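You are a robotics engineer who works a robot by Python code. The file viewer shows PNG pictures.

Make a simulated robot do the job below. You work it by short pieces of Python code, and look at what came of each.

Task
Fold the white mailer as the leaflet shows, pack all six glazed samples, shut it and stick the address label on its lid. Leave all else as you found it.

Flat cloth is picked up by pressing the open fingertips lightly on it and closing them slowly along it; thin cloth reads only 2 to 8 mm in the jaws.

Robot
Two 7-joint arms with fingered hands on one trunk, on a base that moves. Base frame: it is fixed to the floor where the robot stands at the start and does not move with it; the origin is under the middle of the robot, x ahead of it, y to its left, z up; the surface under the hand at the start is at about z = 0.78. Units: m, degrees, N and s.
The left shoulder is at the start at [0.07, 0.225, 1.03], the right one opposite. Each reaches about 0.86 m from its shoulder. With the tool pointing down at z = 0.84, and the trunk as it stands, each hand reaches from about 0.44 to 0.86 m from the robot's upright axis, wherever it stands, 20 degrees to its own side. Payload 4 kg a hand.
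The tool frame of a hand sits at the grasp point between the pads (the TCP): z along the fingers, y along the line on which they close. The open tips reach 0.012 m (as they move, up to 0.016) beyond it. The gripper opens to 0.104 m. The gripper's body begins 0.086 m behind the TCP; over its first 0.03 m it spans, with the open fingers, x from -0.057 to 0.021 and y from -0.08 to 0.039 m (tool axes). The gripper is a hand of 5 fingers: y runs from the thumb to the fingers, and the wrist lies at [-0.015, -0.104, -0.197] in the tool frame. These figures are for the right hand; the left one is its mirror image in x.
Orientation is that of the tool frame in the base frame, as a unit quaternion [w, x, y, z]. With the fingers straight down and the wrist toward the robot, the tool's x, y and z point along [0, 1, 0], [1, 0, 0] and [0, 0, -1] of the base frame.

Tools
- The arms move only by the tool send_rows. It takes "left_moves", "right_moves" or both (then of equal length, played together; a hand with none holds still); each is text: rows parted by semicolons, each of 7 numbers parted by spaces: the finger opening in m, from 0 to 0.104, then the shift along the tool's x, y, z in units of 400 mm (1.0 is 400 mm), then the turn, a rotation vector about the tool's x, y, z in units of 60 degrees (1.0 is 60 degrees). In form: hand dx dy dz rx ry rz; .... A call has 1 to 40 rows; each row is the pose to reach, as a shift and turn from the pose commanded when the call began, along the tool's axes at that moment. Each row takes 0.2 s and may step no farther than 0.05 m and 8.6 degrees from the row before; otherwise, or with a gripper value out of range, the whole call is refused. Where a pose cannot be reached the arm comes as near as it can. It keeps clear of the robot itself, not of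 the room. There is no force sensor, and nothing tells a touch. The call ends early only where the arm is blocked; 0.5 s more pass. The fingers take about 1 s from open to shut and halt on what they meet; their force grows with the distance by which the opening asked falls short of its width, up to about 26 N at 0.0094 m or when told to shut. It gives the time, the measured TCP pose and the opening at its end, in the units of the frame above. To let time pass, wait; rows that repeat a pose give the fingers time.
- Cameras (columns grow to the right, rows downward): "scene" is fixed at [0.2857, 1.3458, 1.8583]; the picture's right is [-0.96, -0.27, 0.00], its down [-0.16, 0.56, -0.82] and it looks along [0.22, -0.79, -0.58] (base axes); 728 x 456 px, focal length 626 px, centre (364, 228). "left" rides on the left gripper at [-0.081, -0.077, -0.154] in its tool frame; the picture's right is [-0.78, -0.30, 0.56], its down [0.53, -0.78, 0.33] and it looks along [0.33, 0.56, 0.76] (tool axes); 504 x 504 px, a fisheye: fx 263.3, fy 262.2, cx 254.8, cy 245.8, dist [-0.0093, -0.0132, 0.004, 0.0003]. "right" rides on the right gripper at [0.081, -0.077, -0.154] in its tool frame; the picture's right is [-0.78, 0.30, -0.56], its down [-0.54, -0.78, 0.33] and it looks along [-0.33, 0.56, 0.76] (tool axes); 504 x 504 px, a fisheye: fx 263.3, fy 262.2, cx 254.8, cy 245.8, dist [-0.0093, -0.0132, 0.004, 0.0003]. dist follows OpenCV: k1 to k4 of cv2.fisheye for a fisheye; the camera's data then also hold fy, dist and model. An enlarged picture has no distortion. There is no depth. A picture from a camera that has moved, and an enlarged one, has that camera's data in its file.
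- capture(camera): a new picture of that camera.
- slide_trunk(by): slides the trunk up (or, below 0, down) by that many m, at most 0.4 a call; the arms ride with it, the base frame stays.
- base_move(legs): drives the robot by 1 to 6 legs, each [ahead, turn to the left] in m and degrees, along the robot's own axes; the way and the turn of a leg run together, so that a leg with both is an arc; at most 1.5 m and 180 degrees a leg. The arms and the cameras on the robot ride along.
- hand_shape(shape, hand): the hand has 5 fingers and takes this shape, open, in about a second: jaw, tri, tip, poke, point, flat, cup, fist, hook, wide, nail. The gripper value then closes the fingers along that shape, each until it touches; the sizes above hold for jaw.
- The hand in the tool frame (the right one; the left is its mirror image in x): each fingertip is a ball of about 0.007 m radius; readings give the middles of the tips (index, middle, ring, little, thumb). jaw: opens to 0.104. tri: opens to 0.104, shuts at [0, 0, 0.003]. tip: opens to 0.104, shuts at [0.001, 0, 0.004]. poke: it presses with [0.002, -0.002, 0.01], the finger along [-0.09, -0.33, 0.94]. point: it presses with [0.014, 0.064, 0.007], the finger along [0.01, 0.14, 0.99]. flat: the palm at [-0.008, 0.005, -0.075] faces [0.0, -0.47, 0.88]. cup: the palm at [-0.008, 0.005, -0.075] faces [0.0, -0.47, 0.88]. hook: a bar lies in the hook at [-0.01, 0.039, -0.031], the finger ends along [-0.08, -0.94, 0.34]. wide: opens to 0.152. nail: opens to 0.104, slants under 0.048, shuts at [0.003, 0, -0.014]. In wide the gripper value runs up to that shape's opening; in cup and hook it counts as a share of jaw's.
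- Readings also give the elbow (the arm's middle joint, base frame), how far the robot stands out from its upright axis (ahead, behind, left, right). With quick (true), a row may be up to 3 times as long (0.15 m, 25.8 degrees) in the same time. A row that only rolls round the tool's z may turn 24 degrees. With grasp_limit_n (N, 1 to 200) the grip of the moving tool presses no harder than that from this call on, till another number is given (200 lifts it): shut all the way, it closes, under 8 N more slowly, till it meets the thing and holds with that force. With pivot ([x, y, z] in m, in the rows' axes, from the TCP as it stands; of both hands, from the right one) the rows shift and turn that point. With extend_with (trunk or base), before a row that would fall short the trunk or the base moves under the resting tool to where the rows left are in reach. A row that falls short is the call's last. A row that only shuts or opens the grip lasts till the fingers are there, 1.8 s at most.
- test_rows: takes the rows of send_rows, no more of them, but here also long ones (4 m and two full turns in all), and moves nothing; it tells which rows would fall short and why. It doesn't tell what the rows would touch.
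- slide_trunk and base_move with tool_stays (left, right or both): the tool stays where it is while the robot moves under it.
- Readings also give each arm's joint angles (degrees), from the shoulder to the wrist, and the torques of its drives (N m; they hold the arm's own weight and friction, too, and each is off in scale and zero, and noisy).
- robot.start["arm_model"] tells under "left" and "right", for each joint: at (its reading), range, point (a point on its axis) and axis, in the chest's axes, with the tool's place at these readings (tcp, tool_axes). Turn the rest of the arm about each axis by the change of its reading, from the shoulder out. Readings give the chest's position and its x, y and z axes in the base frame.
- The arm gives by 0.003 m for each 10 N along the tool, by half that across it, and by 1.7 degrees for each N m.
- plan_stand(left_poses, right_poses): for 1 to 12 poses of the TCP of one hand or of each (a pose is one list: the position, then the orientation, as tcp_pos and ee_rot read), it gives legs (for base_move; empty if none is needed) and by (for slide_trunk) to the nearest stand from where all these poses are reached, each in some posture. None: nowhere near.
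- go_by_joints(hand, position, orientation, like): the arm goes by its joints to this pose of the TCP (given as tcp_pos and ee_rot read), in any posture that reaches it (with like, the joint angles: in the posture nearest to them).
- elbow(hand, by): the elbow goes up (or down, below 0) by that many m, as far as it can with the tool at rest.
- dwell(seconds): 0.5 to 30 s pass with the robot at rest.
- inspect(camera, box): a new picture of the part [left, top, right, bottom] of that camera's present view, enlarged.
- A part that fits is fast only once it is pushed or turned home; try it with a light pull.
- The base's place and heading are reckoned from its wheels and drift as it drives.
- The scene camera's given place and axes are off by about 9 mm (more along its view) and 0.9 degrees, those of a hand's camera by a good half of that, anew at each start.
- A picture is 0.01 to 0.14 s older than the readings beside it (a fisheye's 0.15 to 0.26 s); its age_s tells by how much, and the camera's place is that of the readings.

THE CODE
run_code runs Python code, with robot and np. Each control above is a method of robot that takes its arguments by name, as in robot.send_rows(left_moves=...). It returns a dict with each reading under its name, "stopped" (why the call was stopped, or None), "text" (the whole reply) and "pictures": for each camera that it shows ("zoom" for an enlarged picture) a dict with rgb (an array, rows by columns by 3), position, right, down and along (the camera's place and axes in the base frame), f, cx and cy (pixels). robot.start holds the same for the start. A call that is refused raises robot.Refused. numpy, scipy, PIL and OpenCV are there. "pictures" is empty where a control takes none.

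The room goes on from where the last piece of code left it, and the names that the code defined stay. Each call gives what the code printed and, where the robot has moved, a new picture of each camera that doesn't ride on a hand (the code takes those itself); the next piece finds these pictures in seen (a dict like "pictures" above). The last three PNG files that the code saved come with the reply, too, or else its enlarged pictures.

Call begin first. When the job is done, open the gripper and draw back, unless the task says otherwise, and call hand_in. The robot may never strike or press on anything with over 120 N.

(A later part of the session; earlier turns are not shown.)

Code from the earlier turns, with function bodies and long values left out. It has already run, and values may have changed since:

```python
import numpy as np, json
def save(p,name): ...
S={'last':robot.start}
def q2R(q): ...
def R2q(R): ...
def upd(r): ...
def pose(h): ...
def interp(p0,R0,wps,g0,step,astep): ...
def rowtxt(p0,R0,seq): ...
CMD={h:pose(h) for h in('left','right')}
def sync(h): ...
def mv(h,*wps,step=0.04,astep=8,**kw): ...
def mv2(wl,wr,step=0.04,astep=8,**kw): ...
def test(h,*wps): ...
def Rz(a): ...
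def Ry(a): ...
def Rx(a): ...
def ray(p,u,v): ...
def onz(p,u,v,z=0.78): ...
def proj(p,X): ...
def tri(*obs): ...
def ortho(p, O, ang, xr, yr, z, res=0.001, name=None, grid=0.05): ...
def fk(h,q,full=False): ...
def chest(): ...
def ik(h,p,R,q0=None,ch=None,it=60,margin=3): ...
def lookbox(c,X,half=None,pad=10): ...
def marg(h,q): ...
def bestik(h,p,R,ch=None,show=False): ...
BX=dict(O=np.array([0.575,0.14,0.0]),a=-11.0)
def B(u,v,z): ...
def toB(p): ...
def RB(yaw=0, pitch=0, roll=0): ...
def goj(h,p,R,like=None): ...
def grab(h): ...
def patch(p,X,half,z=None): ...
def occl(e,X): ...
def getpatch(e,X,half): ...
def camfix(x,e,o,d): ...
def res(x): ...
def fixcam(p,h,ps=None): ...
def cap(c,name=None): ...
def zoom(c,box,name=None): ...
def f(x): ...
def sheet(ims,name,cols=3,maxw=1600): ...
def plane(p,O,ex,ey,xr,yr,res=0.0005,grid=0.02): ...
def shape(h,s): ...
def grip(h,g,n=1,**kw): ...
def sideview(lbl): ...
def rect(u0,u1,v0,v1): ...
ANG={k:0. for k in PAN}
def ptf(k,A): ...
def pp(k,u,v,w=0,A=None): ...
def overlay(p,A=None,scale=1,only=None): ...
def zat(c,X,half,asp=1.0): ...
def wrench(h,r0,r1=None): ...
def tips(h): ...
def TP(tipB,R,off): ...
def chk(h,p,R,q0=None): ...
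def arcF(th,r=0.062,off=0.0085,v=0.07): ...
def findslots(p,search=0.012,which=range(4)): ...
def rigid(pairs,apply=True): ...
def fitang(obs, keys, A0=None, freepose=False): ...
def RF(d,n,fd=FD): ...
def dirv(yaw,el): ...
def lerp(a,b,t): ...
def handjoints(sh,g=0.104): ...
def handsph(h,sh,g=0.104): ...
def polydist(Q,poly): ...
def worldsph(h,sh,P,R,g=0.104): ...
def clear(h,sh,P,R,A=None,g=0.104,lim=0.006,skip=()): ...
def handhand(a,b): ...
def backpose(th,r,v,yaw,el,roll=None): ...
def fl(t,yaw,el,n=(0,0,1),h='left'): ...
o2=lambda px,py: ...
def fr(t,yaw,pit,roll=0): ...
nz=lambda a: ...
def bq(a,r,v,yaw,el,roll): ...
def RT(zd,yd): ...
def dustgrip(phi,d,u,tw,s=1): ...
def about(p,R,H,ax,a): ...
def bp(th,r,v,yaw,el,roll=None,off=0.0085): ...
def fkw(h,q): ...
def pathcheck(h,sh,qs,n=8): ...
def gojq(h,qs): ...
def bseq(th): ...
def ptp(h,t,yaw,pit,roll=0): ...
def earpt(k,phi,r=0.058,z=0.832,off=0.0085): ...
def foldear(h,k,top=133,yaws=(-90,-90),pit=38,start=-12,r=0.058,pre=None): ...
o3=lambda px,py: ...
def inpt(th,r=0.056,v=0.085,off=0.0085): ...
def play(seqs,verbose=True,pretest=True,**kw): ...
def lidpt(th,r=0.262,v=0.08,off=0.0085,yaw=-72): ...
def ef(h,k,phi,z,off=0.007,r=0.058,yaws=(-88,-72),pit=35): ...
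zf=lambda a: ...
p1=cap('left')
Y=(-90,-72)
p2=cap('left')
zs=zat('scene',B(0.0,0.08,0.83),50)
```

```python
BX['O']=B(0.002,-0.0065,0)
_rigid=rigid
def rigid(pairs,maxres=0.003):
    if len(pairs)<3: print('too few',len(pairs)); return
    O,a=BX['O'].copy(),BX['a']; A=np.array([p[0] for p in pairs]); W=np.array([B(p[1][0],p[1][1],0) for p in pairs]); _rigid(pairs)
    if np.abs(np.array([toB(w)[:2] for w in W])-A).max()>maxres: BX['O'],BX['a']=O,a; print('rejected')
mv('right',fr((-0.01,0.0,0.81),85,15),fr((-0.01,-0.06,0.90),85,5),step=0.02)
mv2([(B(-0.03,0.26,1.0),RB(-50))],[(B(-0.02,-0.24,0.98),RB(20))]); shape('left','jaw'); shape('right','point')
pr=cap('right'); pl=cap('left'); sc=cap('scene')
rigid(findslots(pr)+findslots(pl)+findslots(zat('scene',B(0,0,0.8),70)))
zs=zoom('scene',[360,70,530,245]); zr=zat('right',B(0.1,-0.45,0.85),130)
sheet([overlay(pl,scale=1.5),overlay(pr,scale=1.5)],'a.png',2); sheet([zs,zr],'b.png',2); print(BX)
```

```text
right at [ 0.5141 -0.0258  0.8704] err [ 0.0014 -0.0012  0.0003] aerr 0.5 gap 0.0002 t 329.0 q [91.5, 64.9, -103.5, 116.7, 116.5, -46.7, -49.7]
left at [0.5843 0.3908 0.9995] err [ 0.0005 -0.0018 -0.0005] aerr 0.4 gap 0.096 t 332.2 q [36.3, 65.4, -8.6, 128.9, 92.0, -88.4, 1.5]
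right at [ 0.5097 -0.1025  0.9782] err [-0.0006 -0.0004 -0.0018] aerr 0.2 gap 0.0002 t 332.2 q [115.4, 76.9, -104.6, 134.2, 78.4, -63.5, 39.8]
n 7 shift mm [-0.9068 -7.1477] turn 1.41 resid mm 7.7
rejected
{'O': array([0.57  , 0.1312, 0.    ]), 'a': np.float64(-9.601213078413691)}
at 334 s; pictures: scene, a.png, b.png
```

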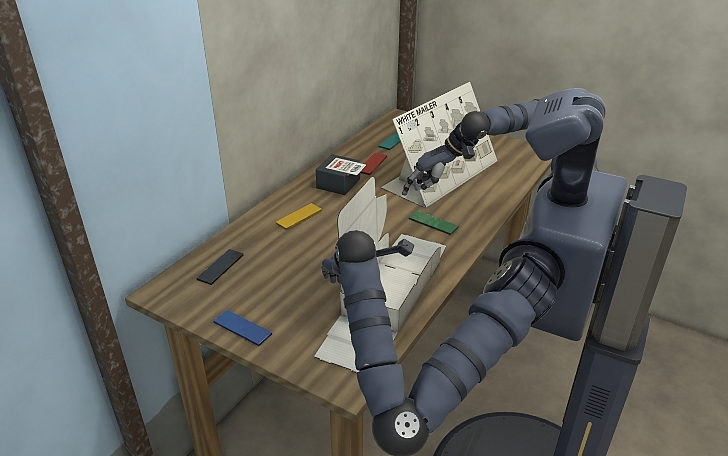

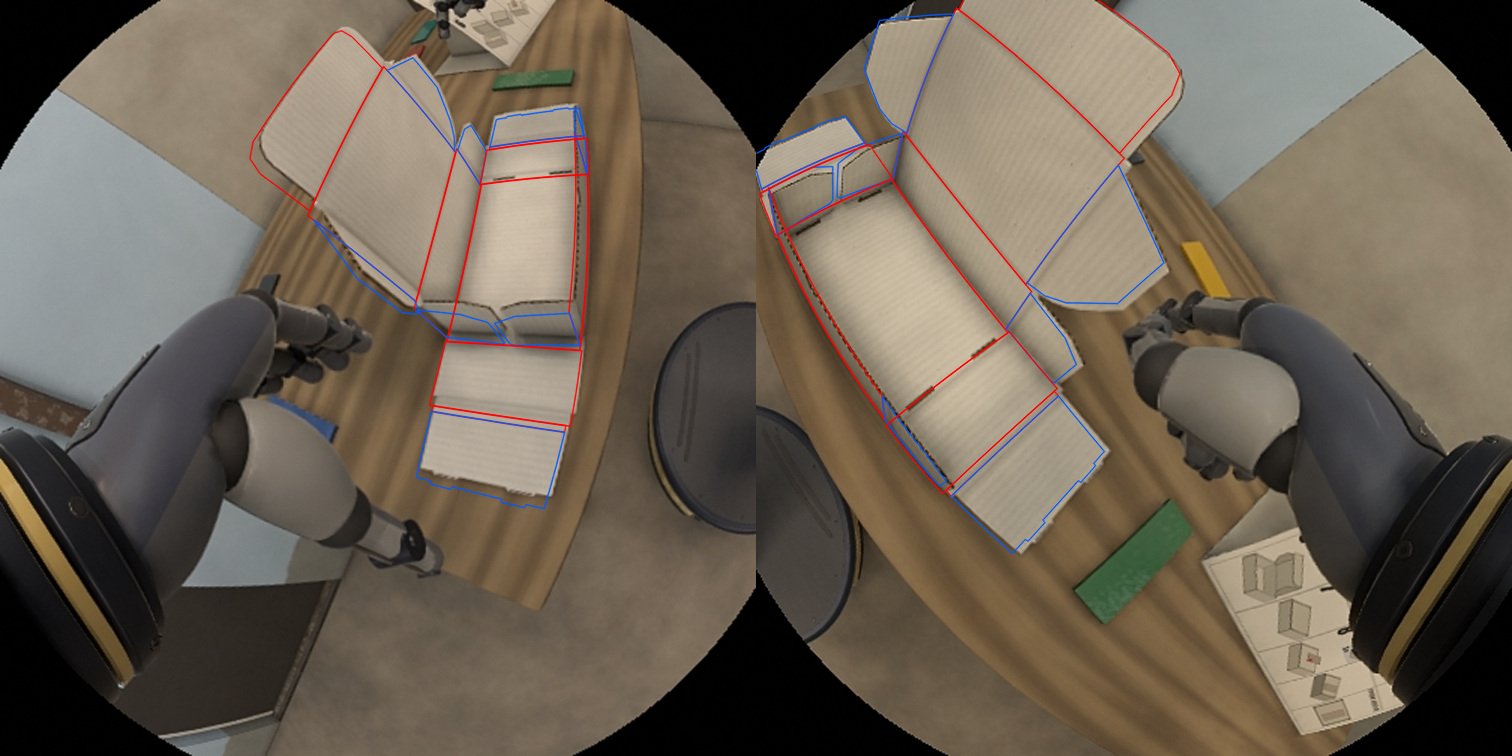

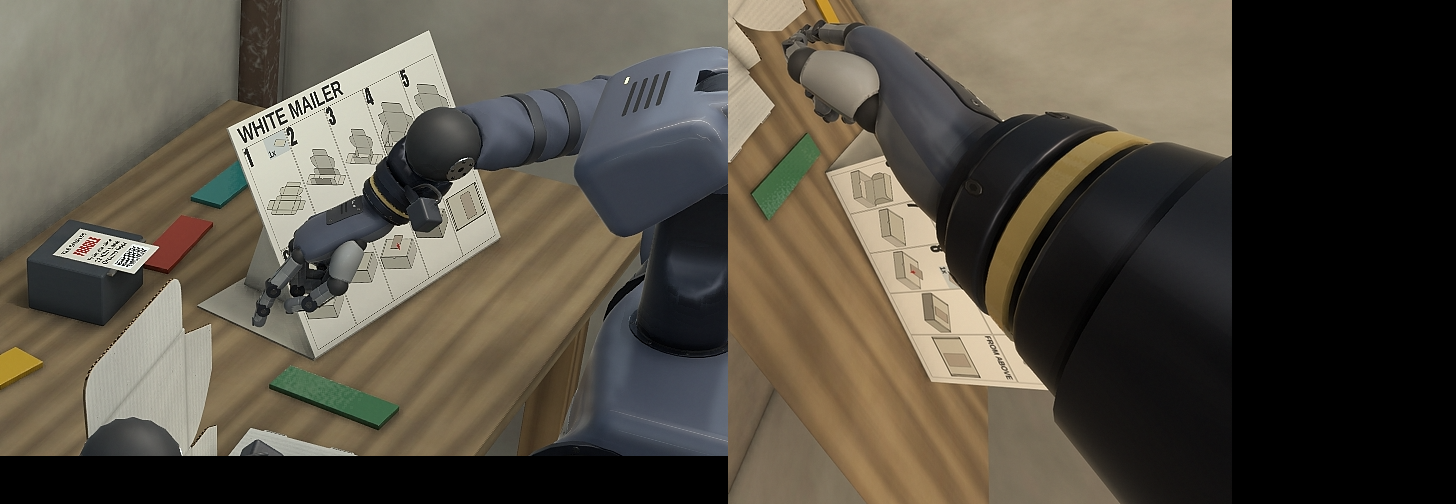

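```python
def rigid(pairs,maxres=0.0028):
    pairs=list(pairs)
    while True:
        A=np.array([p[0] for p in pairs]).reshape(-1,2)
        if len(pairs)<2 or np.ptp(A,axis=0).max()<0.05: print('too few'); return
        Bq=np.array([p[1] for p in pairs]); a=A-A.mean(0);b=Bq-Bq.mean(0)
        th=np.arctan2((a[:,0]*b[:,1]-a[:,1]*b[:,0]).sum(),(a*b).sum()); e=np.linalg.norm(a@Rz(np.degrees(th))[:2,:2].T-b,axis=1)
        if e.max()<maxres: break
        pairs.pop(int(e.argmax()))
    if len(pairs)<3: print('only two; not applied'); _rigid(pairs,False); return
    _rigid(pairs)
rigid(findslots(pr)+findslots(pl)+findslots(zat('scene',B(0,0,0.8),70)))
LBL=onz(pr,(1202-756)/1.5,562/1.5,0.783); LBR=onz(pr,(1301-756)/1.5,735/1.5,0.783); print('leaf',toB(LBL),toB(LBR),toB(onz(zs,314,358,0.783)))
o,d=ray(zs,229,129); e=(LBR-LBL)/np.linalg.norm(LBR-LBL); Ls=onz(zs,314,358,0.783); LTL=o+d*((Ls-o)@e)/(d@e)+(LBL-Ls); print('top',toB(LTL))
TE=[onz(pl,543/1.5,609/1.5,0.781),onz(pl,643/1.5,180/1.5,0.781),onz(pr,(900-756)/1.5,605/1.5,0.781),onz(pr,(1060-756)/1.5,735/1.5,0.781)]; print([toB(t) for t in TE])
ortho(pr,BX['O'],BX['a'],(-0.25,0.2),(-0.6,0.2),0.781,0.001,'a.png',0.05);ortho(pl,BX['O'],BX['a'],(-0.25,0.2),(-0.3,0.5),0.781,0.001,'b.png',0.05);
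```

```text
n 4 shift mm [ 1.625 -6.   ] turn 0.83 resid mm 1.1
leaf [ 0.0545 -0.4522  0.783 ] [-0.0744 -0.8538  0.783 ] [ 0.0545 -0.4566  0.783 ]
top [ 0.196  -0.4976  1.0457]
[array([-0.0949,  0.3801,  0.781 ]), array([-0.1534, -0.1034,  0.781 ]), array([-0.1848, -0.2312,  0.781 ]), array([-0.2037, -0.4323,  0.781 ])]
at 334 s; pictures: a.png, b.png
```

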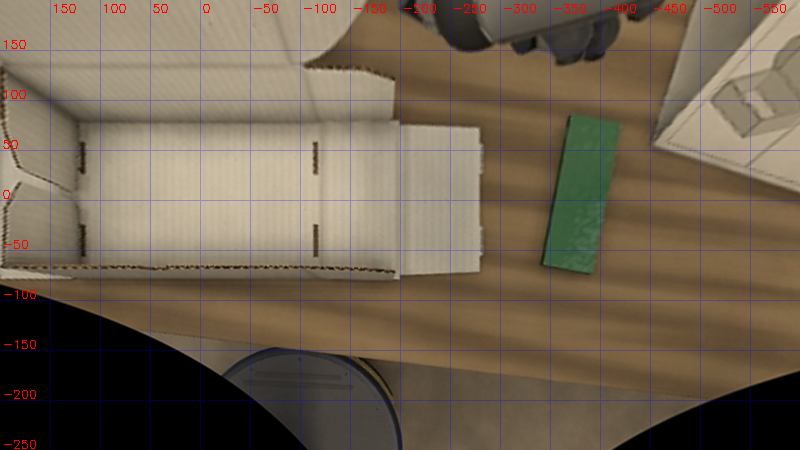

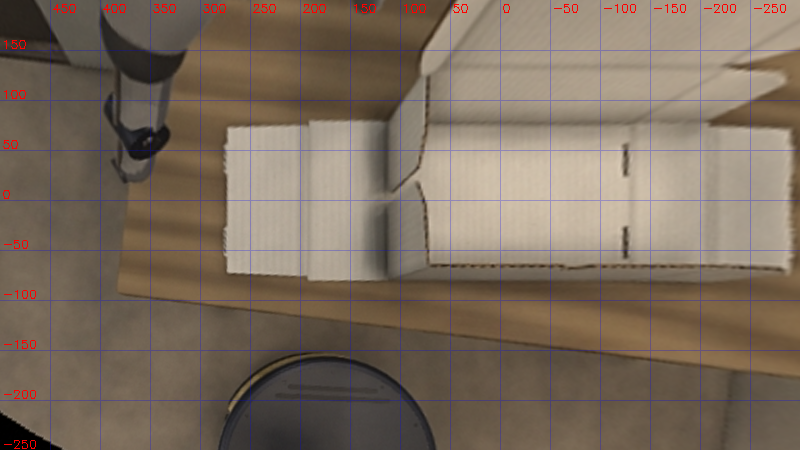

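```python
TAB=dict(P=B(-0.140,0,0),a=BX['a']-7.0); print(TAB)
r=upd(robot.base_move(legs=[[0,-4.5],[-0.07,0]])); sync('left');sync('right'); print(r['robot x, y, heading'])
mv2([(B(-0.025,0.12,0.97),RB(-75))],[(B(-0.02,-0.25,0.98),RB(25))]); upd(robot.dwell(seconds=0.5))
O0,a0=BX['O'].copy(),BX['a']; pl=cap('left');pr=cap('right'); rigid(findslots(pl)+findslots(pr))
def carry(O0,a0):
    # the odometry drifted while the box lay still: carry the fixed marks along
    global LBL,LBR,LTL
    f=lambda X:BX['O']+Rz(BX['a']-a0)@(X-O0)
    LBL,LBR,LTL=f(LBL),f(LBR),f(LTL); TAB['P']=f(TAB['P']); TAB['a']+=BX['a']-a0
carry(O0,a0)
p,R=B(-0.018,0.03,0.795),RB(-90); chk('left',p,R); print(clear('left','jaw',p,R,lim=0.015))
sheet([overlay(pl,scale=1.5),overlay(pr,scale=1.5)],'a.png',2)
```

```text
{'P': array([0.4322, 0.1464, 0.    ]), 'a': np.float64(-15.770914770374059)}
[0.0619, 0.2458, -15.9]
left at [0.5644 0.2458 0.9687] err [ 0.0002 -0.0016 -0.0013] aerr 0.3 gap 0.1017 t 337.9 q [54.1, 40.4, -32.0, 113.4, 82.2, -92.3, -11.4]
right at [ 0.5157 -0.1212  0.9802] err [ 0.003  -0.0022  0.0002] aerr 0.4 gap 0.0002 t 337.9 q [111.1, 62.6, -104.9, 111.8, 88.8, -54.9, 19.6]
n 6 shift mm [-1.8698 -3.3334] turn 0.05 resid mm 2.2
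left [ 45.  30. -50.  98.  73. -75. -33.] e 0.000 a 0.0 marg 40 elbow [-0.1812  0.3782  0.9191] wrist [-0.003   0.1345  0.9923]
{'table': ('midD', 3), 'base': ('midD', -1), 'dL': ('wrist', 3)}
at 338 s; pictures: scene, a.png
```

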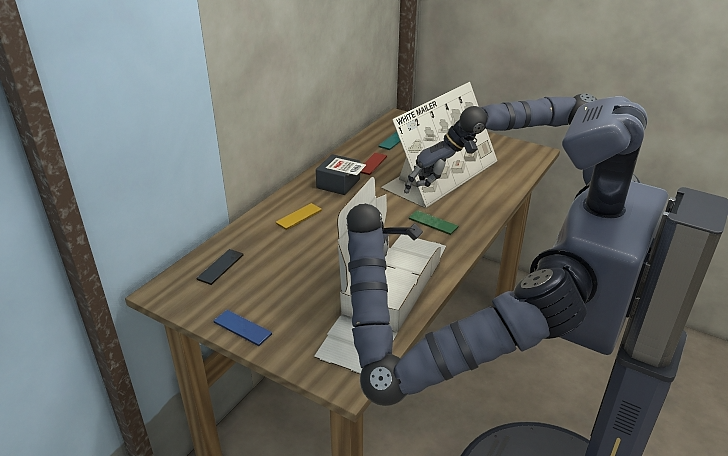

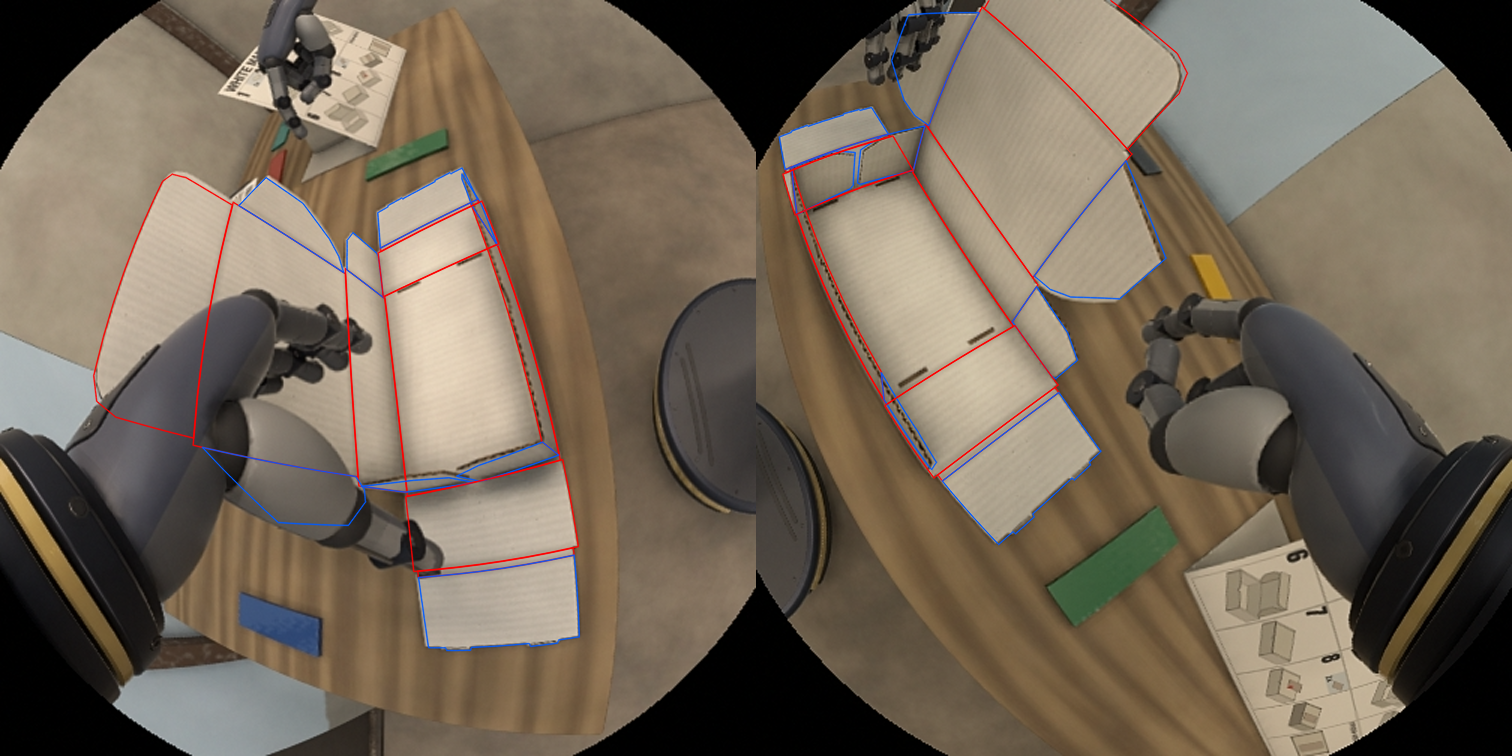

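```python
Rj=RB(-85)
mv('left',(B(-0.028,0.03,0.90),Rj),(B(-0.028,0.025,0.802),Rj),step=0.025); r0=S['last']
mv('left',(B(-0.028,0.025,0.790),Rj),step=0.004); print(tips('left'),wrench('left',r0))
def slidebox(h,du,dv,da,step=0.006):
    p,R=CMD[h]; O1=B(du,dv,0); Q=Rz(da); mv(h,(O1+Q@(p-BX['O']),Q@R),step=step,astep=1.0); BX['O']=O1; BX['a']+=da
slidebox('left',-0.030,0.02,-3)
upd(robot.dwell(seconds=0.5)); pl=cap('left');pr=cap('right'); 
sheet([overlay(pl,scale=1.5),overlay(pr,scale=1.5)],'a.png',2)
```

```text
left at [0.5445 0.15   0.8002] err [ 0.0001 -0.001  -0.0018] aerr 0.3 gap 0.1017 t 340.7 q [42.3, 28.5, -47.0, 102.6, 67.2, -76.5, -25.7]
left at [0.5459 0.1494 0.7943] err [ 0.0015 -0.0016  0.0043] aerr 0.8 gap 0.1008 t 341.8 q [41.1, 28.7, -46.9, 102.2, 67.0, -74.7, -27.1]
[[-0.028  -0.0343  0.7916]
 [-0.0106 -0.0343  0.7923]
 [ 0.0063 -0.0335  0.7949]
 [ 0.0209 -0.0265  0.8127]
 [-0.0307  0.0826  0.7913]] [-0.6965  1.2455  8.4891]
left at [0.5223 0.1725 0.7918] err [ 0.003  -0.004   0.0018] aerr 1.2 gap 0.1015 t 343.4 q [37.9, 33.2, -46.0, 108.6, 68.8, -74.6, -28.0]
at 344 s; pictures: scene, a.png
```

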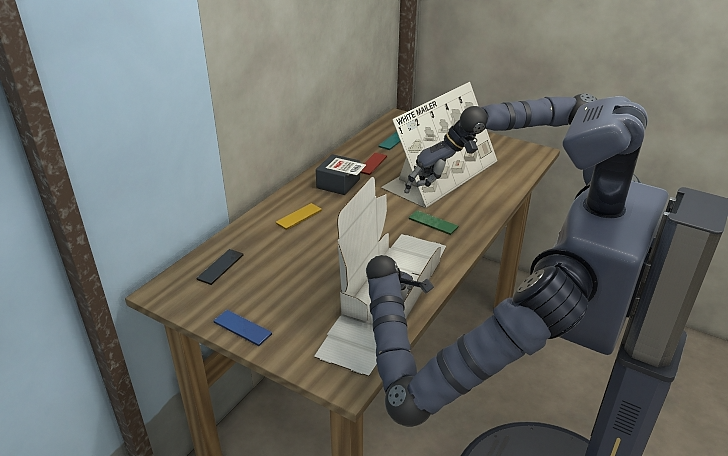

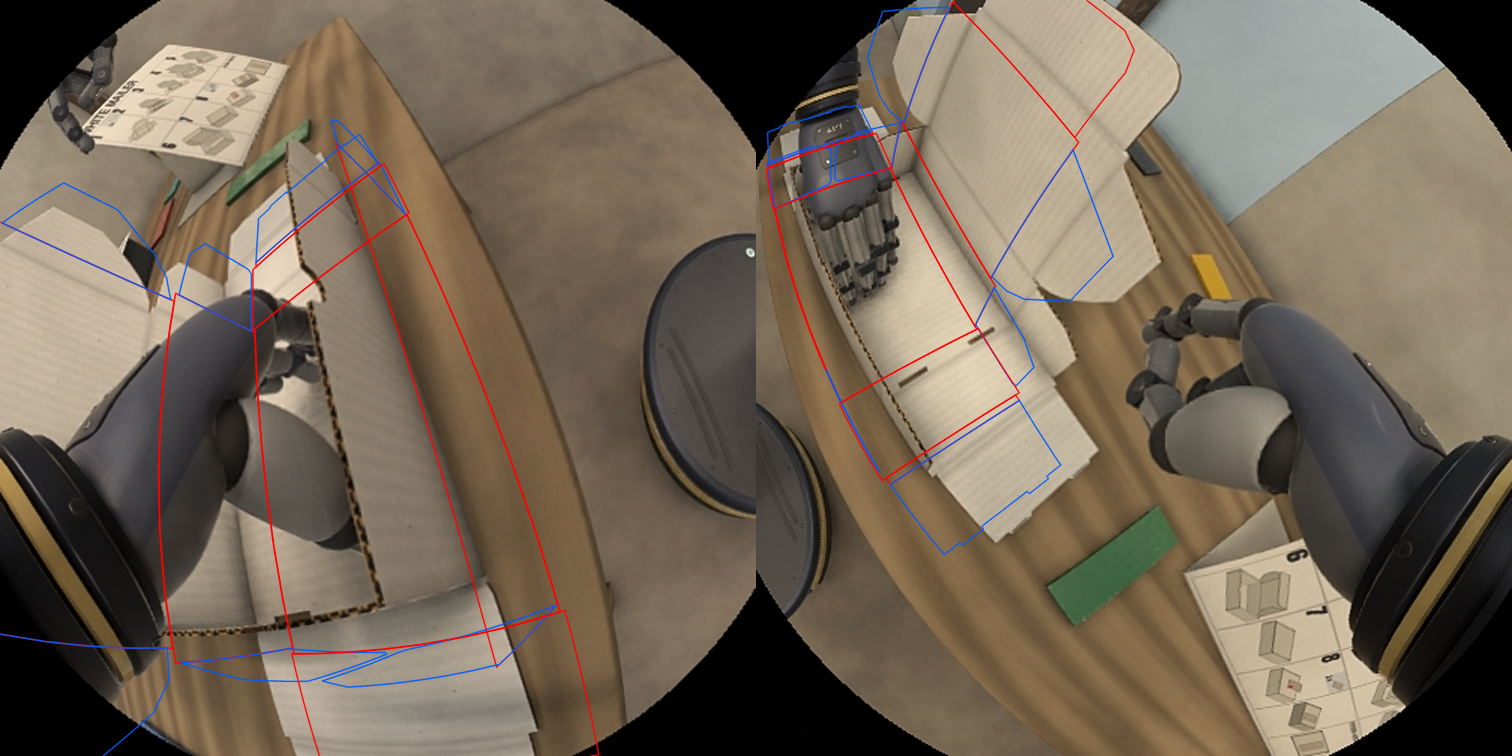

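```python
BX['a']+=3; BX['O']=B(0.030,-0.02,0); sync('left')
mv('left',(CMD['left'][0]+[0,0,0.012],None),(B(-0.035,0.03,0.83),Rj),(B(-0.035,0.03,0.91),Rj),step=0.02)
upd(robot.dwell(seconds=0.5)); pl=cap('left');pr=cap('right'); rigid(findslots(pl)+findslots(pr))
for h,v in(('left',-0.05),('right',0.05),('right',0.02)):
    for du,dv,da in((0,0,0),(-0.078,0.052,-7)):
        p=B(du,dv,0)+Rz(da)@(B(-0.076,v,0.835)-BX['O']); chk(h,p,Rz(da)@RB(0))
print(toB(chest()[0]))
```

```text
left at [0.5376 0.1588 0.9029] err [-0.0006  0.0018 -0.0071] aerr 1.3 gap 0.1015 t 345.9 q [52.5, 28.6, -43.2, 108.2, 74.6, -87.8, -16.6]
n 4 shift mm [1.625 0.5  ] turn -1.06 resid mm 2.2
left [  74.   13.  -91.  114.   38. -103.  103.] e 0.000 a 0.0 marg 12 elbow [-0.1054  0.2663  1.0239] wrist [-0.1805 -0.035   1.0322]
left [  84.   19. -105.  136.   41. -101.  118.] e 0.000 a 0.0 marg 8 elbow [-0.0981  0.2996  1.0772] wrist [-0.2614  0.0393  1.0322]
right [  89.    9. -105.  114.   46.  -85.  106.] e 0.000 a 0.0 marg 30 elbow [-0.1487 -0.2652  1.1054] wrist [-0.1803  0.035   1.0323]
right [  92.   -8. -107.  113.   54.  -95.  126.] e 0.000 a 0.0 marg 15 elbow [-0.1432 -0.1676  1.1223] wrist [-0.2527  0.1088  1.0323]
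right [  89.   14. -105.  118.   45.  -85.  104.] e 0.000 a 0.0 marg 26 elbow [-0.1568 -0.2964  1.1034] wrist [-0.1803  0.005   1.0323]
right [  93.   -4. -108.  119.   54.  -94.  127.] e 0.000 a 0.0 marg 19 elbow [-0.142  -0.1937  1.1274] wrist [-0.2564  0.079   1.0323]
[-0.5168  0.0327  1.1159]
at 346 s; pictures: scene
```

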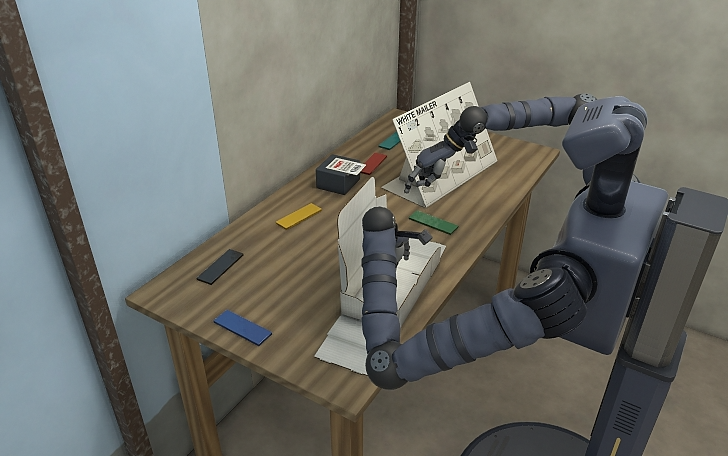

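```python
sync('left'); shape('right','jaw')
mv2([(B(-0.03,0.2,0.97),RB(-75)),(B(-0.06,0.32,0.98),RB(-55))],[(B(-0.05,-0.2,0.97),RB(15),0.05),(B(-0.076,-0.035,0.93),RB(0),0.05)])
upd(robot.dwell(seconds=0.5)); pl=cap('left');pr=cap('right'); rigid(findslots(pl)+findslots(pr))
mv('right',(B(-0.076,-0.035,0.828),RB(0)),step=0.02); grip('right',0.0,grasp_limit_n=12)
n=Rz(TAB['a'])[:,0]; d0=(BX['O']-TAB['P'])@n; tgt=BX['O']+n*(0.058-d0)+Rz(TAB['a'])[:,1]*0.045; t=toB(tgt); print(d0,t,TAB['a']-BX['a'])
slidebox('right',t[0],t[1],TAB['a']-BX['a'],step=0.008)
grip('right',0.05,3,verbose=False); mv('right',(B(-0.076,-0.035,0.92),RB(0)),(B(-0.02,-0.2,0.96),RB(35)),step=0.025)
upd(robot.dwell(seconds=0.5)); pl=cap('left');pr=cap('right'); rigid(findslots(pl)+findslots(pr))
sheet([overlay(pl,scale=1.5),overlay(pr,scale=1.5)],'a.png',2)
```

```text
left at [0.5671 0.4478 0.9801] err [ 0.002  -0.      0.0001] aerr 0.4 gap 0.1015 t 349.9 q [16.3, 76.1, 4.7, 118.4, 99.5, -79.6, -18.0]
right at [0.4913 0.1015 0.9286] err [ 0.0022  0.0008 -0.0014] aerr 0.3 gap 0.0499 t 349.9 q [106.6, 24.4, -104.2, 125.1, 61.1, -79.5, 99.6]
n 4 shift mm [-0.375 -1.375] turn 1.04 resid mm 1.3
right at [0.4918 0.0953 0.8265] err [ 0.0029 -0.0026 -0.0015] aerr 0.2 gap 0.0499 t 352.5 q [94.7, 23.3, -113.4, 123.3, 43.2, -75.8, 104.9]
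right at [0.4919 0.0954 0.8265] err [ 0.003  -0.0025 -0.0015] aerr 0.3 gap 0.0002 t 355.0 q [94.7, 23.3, -113.4, 123.3, 43.2, -75.8, 104.9]
0.1402778377390793 [-0.0762  0.0547  0.    ] -6.980762049802475
right at [0.4214 0.1733 0.828 ] err [ 0.0017 -0.0002  0.    ] aerr 0.1 gap 0.0001 t 358.1 q [90.7, 6.6, -109.4, 127.8, 47.8, -95.4, 125.1]
right at [ 0.4274 -0.0002  0.9595] err [-0.0015  0.0003 -0.0005] aerr 0.1 gap 0.0481 t 363.6 q [102.4, 60.3, -95.2, 137.1, 71.8, -62.4, 47.7]
n 3 shift mm [ 6.4323 -4.8853] turn -6.93 resid mm 1.6
at 364 s; pictures: scene, a.png
```

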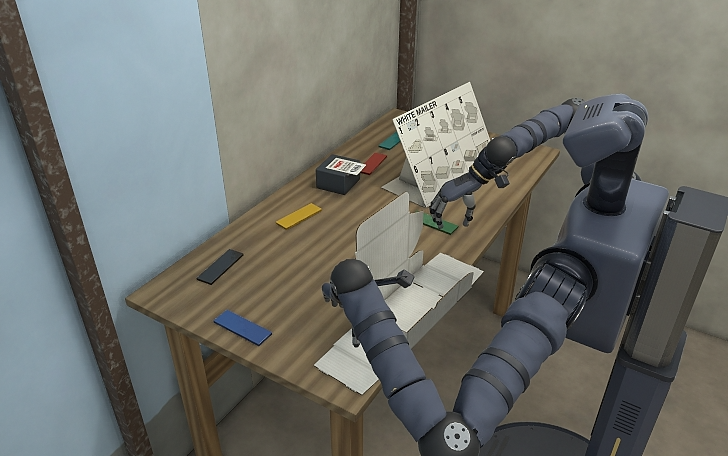

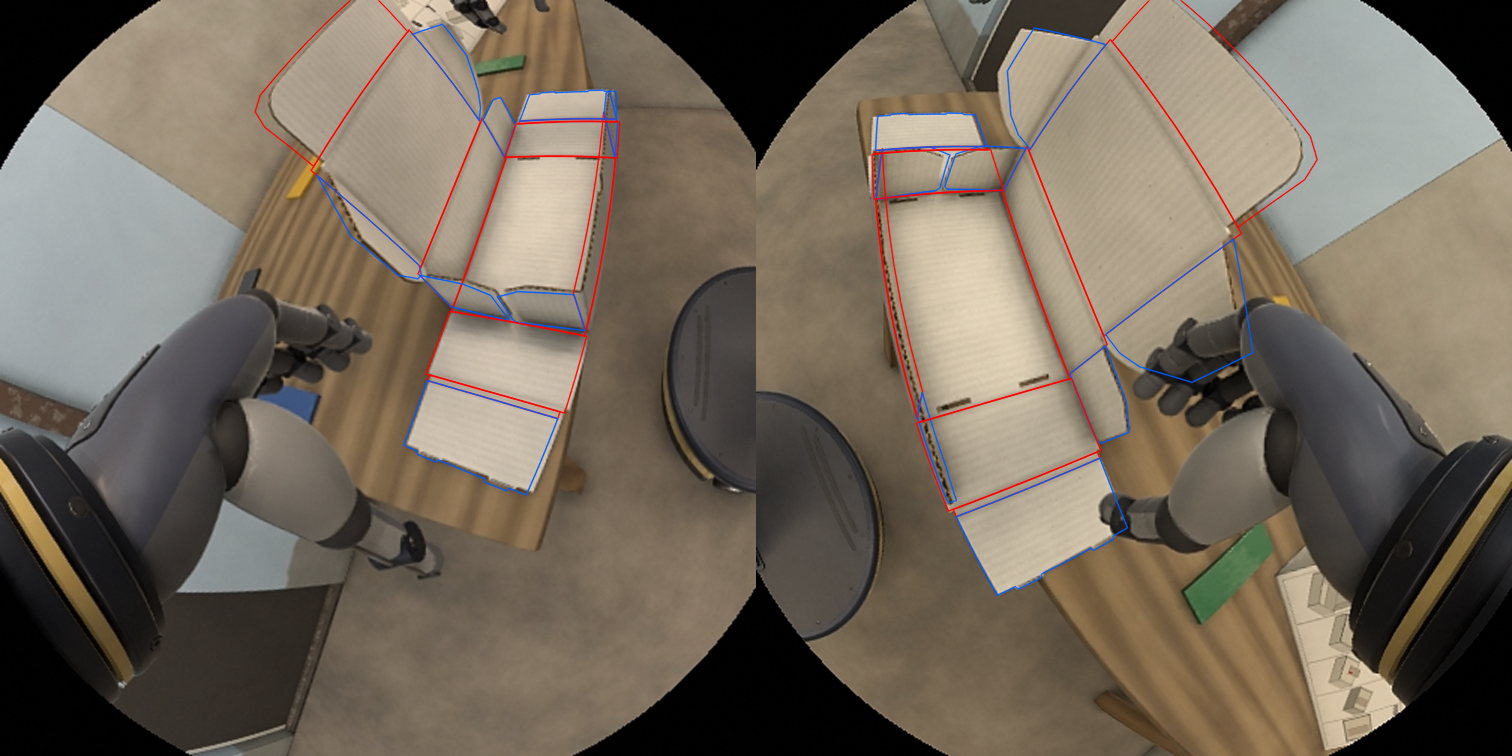

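```python
ANG.update(front=87,back=89,lid=-1,tuck=2,dL=42)
def leafdist(X):
    a=LBR-LBL; b=LTL-LBL; X=np.atleast_2d(X)-LBL; s=np.clip(X@a/(a@a),0,1); t=np.clip(X@b/(b@b),0,1)
    return np.linalg.norm(X-s[:,None]*a-t[:,None]*b,axis=1)
def full(h,sh,p,R,A=None,g=0.104,q0=None,lim=0.008,tag=''):
    q,e,a,pts=ik(h,p,R,q0); N,C,r=handsph(h,sh,g); W=p+C@R.T
    arm=np.linspace(pts[3],pts[5],8); ld=min((leafdist(W)-r).min(),(leafdist(arm)-0.052).min())
    n=Rz(TAB['a'])[:,0]; e_=(arm-TAB['P'])@n; td=(np.hypot(np.minimum(e_,0),np.maximum(arm[:,2]-0.781,0))-0.05).min()
    c=clear(h,sh,p,R,A,g,lim)
    if 'table' in c:
        e2=(W-TAB['P'])@n; d=np.hypot(np.minimum(e2,0),np.maximum(W[:,2]-0.7815,0))-r+np.where(e2>0,np.minimum(W[:,2]-0.7815,0),0); i=d.argmin(); c['table']=(N[i],round(d[i]*1000))
    print(tag,np.round(q).astype(int),'UNREACH %.3f'%e if e>0.001 else 'm%d'%marg(h,q),'leaf %d'%(ld*1000),'armtab %d'%(td*1000),c); return q
shape('right','point'); Rj=RB(-85)
mv('left',(B(-0.028,0.2,0.95),RB(-75)),(B(-0.024,0.03,0.91),Rj),(B(-0.024,0.03,0.803),Rj),step=0.025); r0=S['last']
mv('left',(B(-0.024,0.03,0.789),Rj),step=0.004); print(wrench('left',r0))
q=[30,30,-10,60,100,-90,-90]
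for k,Y in(('eBR',(-88,-72)),('eFR',(-90,-72))):
    q=full('right','point',*ef('right',k,-12,0.81,0.012,0.105,yaws=Y),q0=q)
    for a in(0,60,133): q=full('right','point',*ef('right',k,a,zf(a),yaws=Y),dict(ANG,**{k:a}),q0=q)
print(S['last']['right_joint angles']); full('right','point',*ptp('right',(0.06,-0.23,0.89),80,30))
```

```text
left at [0.4995 0.2173 0.8044] err [0.0029 0.0002 0.0014] aerr 0.2 gap 0.1015 t 369.6 q [34.9, 37.6, -41.8, 112.5, 77.0, -80.9, -39.5]
left at [0.4968 0.2161 0.7932] err [ 0.0002 -0.001   0.0042] aerr 0.8 gap 0.1014 t 370.8 q [33.6, 37.7, -41.9, 111.8, 76.6, -79.3, -41.1]
[ 1.048  -1.055   5.7755]
 [ 25  33 -12  70 106 -84 -86] m30 leaf 87 armtab 40 {'table': ('thM', 7)}
 [ 20  32 -13  80 105 -78 -81] m37 leaf 113 armtab 36 {'table': ('thM', 5), 'eBR': ('idxM', -4), 'iR': ('thM', 2)}
 [  4  34  -9 101 100 -65 -71] m42 leaf 195 armtab 41 {'eBR': ('idxD', -2), 'iR': ('thM', 8)}
 [  2  29 -16 111  83 -51 -56] m33 leaf 254 armtab 48 {'eBR': ('idxD', 0)}
 [-21  43   4 114 112 -72 -84] m30 leaf 279 armtab 65 {'table': ('litM', 27)}
 [-11  39  -4 112 107 -69 -79] m31 leaf 256 armtab 47 {'table': ('ringM', 11), 'eFR': ('idxM', -7), 'iR': ('midM', 5)}
 [ -6  36  -6 111 100 -63 -71] m33 leaf 243 armtab 46 {'eFR': ('idxD', -3), 'iR': ('thM', 8)}
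 [ -8  31 -15 120  80 -48 -55] m23 leaf 303 armtab 62 {'eFR': ('idxD', 0)}
[102.4, 60.4, -95.2, 137.0, 71.8, -62.4, 47.6]
 [ 44  73 -61 102 145 -45 -85] m19 leaf 209 armtab 142 {}
at 371 s; pictures: scene
```

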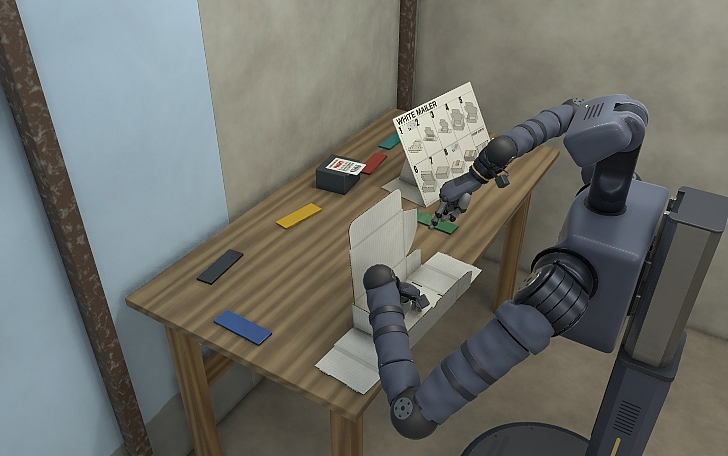

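```python
mv('right',ptp('right',(0.04,-0.25,0.92),70,20),ptp('right',(0.095,-0.24,0.86),86,35),step=0.03,astep=6)
upd(robot.dwell(seconds=0.5)); pr=cap('right'); rigid(findslots(pr)+findslots(cap('left')))
mv('right',ef('right','eBR',-12,0.811,0.012,0.105),ef('right','eBR',-12,0.809,0.008),step=0.015)
p1=cap('right')
mv('right',*[ef('right','eBR',a,zf(a)+0.001) for a in range(-5,51,5)],step=0.006)
sheet([overlay(p1,scale=1.5),overlay(cap('right'),dict(ANG,eBR=50),scale=1.5)],'a.png',2)
```

```text
right at [ 0.4928 -0.1328  0.8205] err [ 0.002  -0.001   0.0004] aerr 0.4 gap 0.0 t 373.3 q [60.7, 63.7, -83.6, 81.0, 162.3, -57.0, -104.5]
n 4 shift mm [-0.125 -1.   ] turn 0.92 resid mm 2.3
right at [ 0.5223 -0.0699  0.7676] err [-0.0001  0.0013 -0.0015] aerr 0.3 gap 0.0 t 375.8 q [44.0, 50.3, -62.5, 75.9, 143.8, -57.1, -97.7]
right at [ 0.4653 -0.0365  0.7738] err [-0.0005 -0.0002 -0.0003] aerr 0.3 gap 0.0 t 379.6 q [33.4, 60.4, -59.9, 97.4, 144.1, -40.2, -95.7]
at 380 s; pictures: scene, a.png
```

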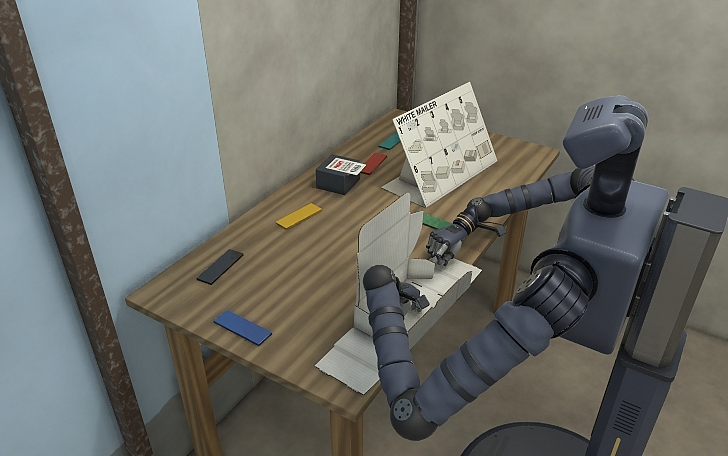

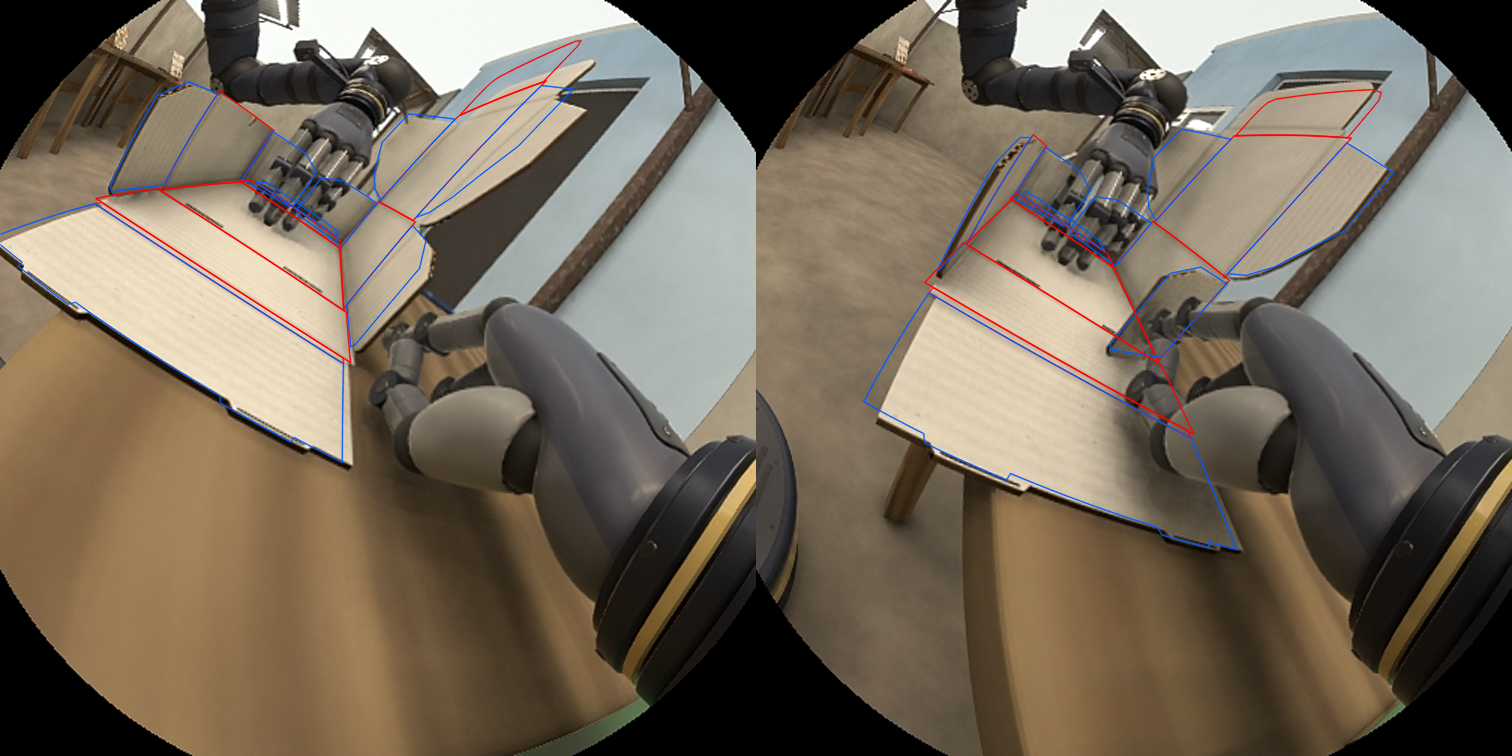

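```python
mv('right',*[ef('right','eBR',a,zf(a)) for a in list(range(56,131,6))+[133]],step=0.007)
mv('right',*[ef('right','eBR',a,0.818,0.011) for a in range(123,65,-11)],ef('right','eBR',65,0.82,0.03,0.07),step=0.013); upd(robot.dwell(seconds=0.5))
ANG['eBR']=86; p1=cap('right'); Y=(-90,-72)
mv('right',ptp('right',(0.0,-0.235,0.825),82,35),ef('right','eFR',-16,0.812,0.012,0.11,yaws=Y),ef('right','eFR',-16,0.808,0.008,yaws=Y),step=0.015)
mv('right',*[ef('right','eFR',a,zf(a),yaws=Y) for a in range(-10,51,5)],step=0.006)
sheet([overlay(p1,scale=1.5),overlay(cap('right'),dict(ANG,eFR=50),scale=1.5)],'a.png',2)
```

```text
right at [0.479  0.0399 0.7772] err [ 0.0005 -0.0014 -0.0009] aerr 0.4 gap 0.096 t 383.0 q [37.9, 57.3, -70.9, 109.9, 131.0, -13.9, -79.1]
right at [ 0.4501 -0.0464  0.7788] err [ 0.0013 -0.0015 -0.0013] aerr 0.3 gap 0.096 t 385.2 q [28.7, 63.8, -56.0, 101.1, 144.6, -38.4, -95.7]
right at [0.345  0.0017 0.7676] err [ 0.0009 -0.0003 -0.0005] aerr 0.3 gap 0.096 t 389.6 q [11.2, 69.7, -48.6, 114.0, 142.9, -40.0, -103.3]
right at [ 0.4013 -0.0103  0.7726] err [ 0.0005 -0.     -0.0005] aerr 0.2 gap 0.096 t 392.9 q [17.2, 65.2, -48.7, 109.7, 138.7, -36.8, -94.5]
at 393 s; pictures: scene, a.png
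```

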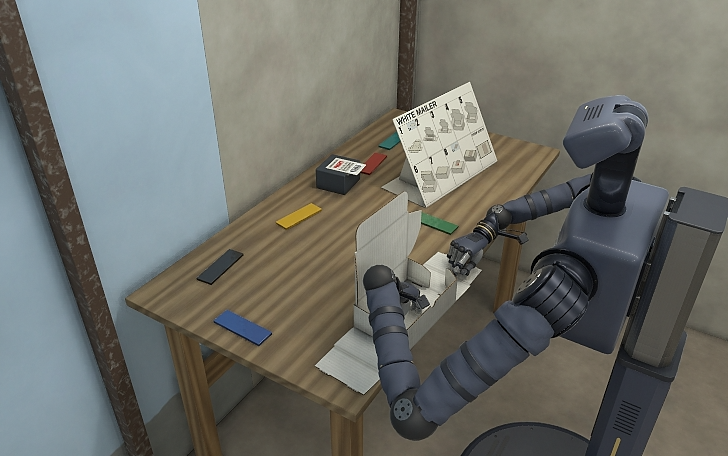

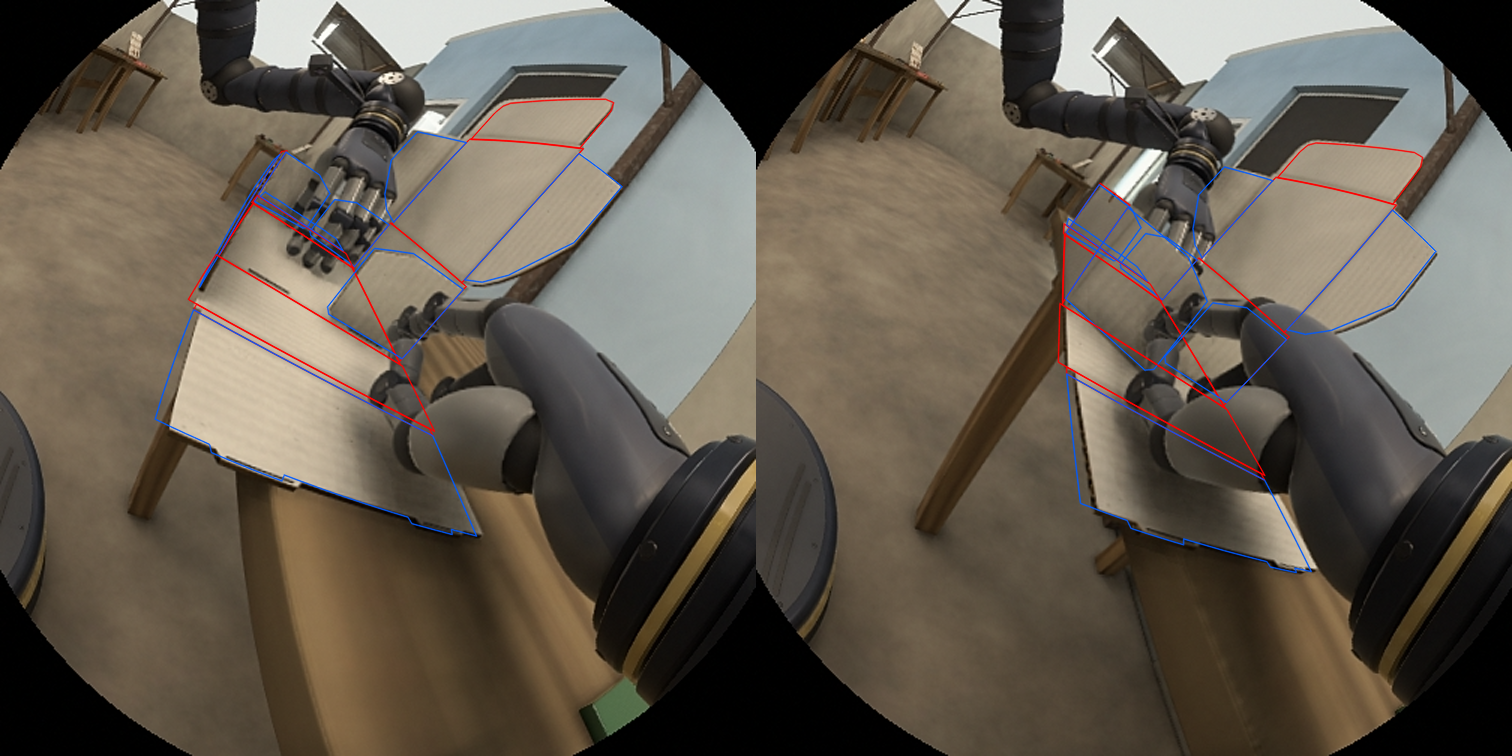

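```python
mv('right',*[ef('right','eFR',a,zf(a),yaws=Y) for a in list(range(56,131,6))+[133]],step=0.007)
mv('right',*[ef('right','eFR',a,0.818,0.011,yaws=Y) for a in range(123,65,-11)],ef('right','eFR',65,0.82,0.03,0.07,yaws=Y),ptp('right',(0.0,-0.22,0.86),72,30),ptp('right',(0.03,-0.17,0.91),55,0),step=0.018); upd(robot.dwell(seconds=1))
ANG['eFR']=86
p2=zat('right',B(0,-0.14,0.8),150); zs=zat('scene',B(0.0,0.0,0.83),70)
sheet([overlay(p2,scale=1.5),overlay(zs)],'a.png',2); ortho(p2,BX['O'],BX['a'],(-0.15,0.15),(-0.33,0.0),0.784,0.0005,'b.png',0.02);
```

```text
right at [0.4269 0.0604 0.7776] err [ 0.0009 -0.0019 -0.0005] aerr 0.1 gap 0.0002 t 396.1 q [31.2, 61.6, -70.4, 119.8, 118.6, -7.8, -70.5]
right at [ 0.4248 -0.0388  0.9082] err [ 0.0013 -0.001   0.0003] aerr 0.3 gap 0.0002 t 400.1 q [55.9, 64.8, -54.1, 131.7, 74.6, -66.3, 13.3]
at 401 s; pictures: scene, a.png, b.png
```

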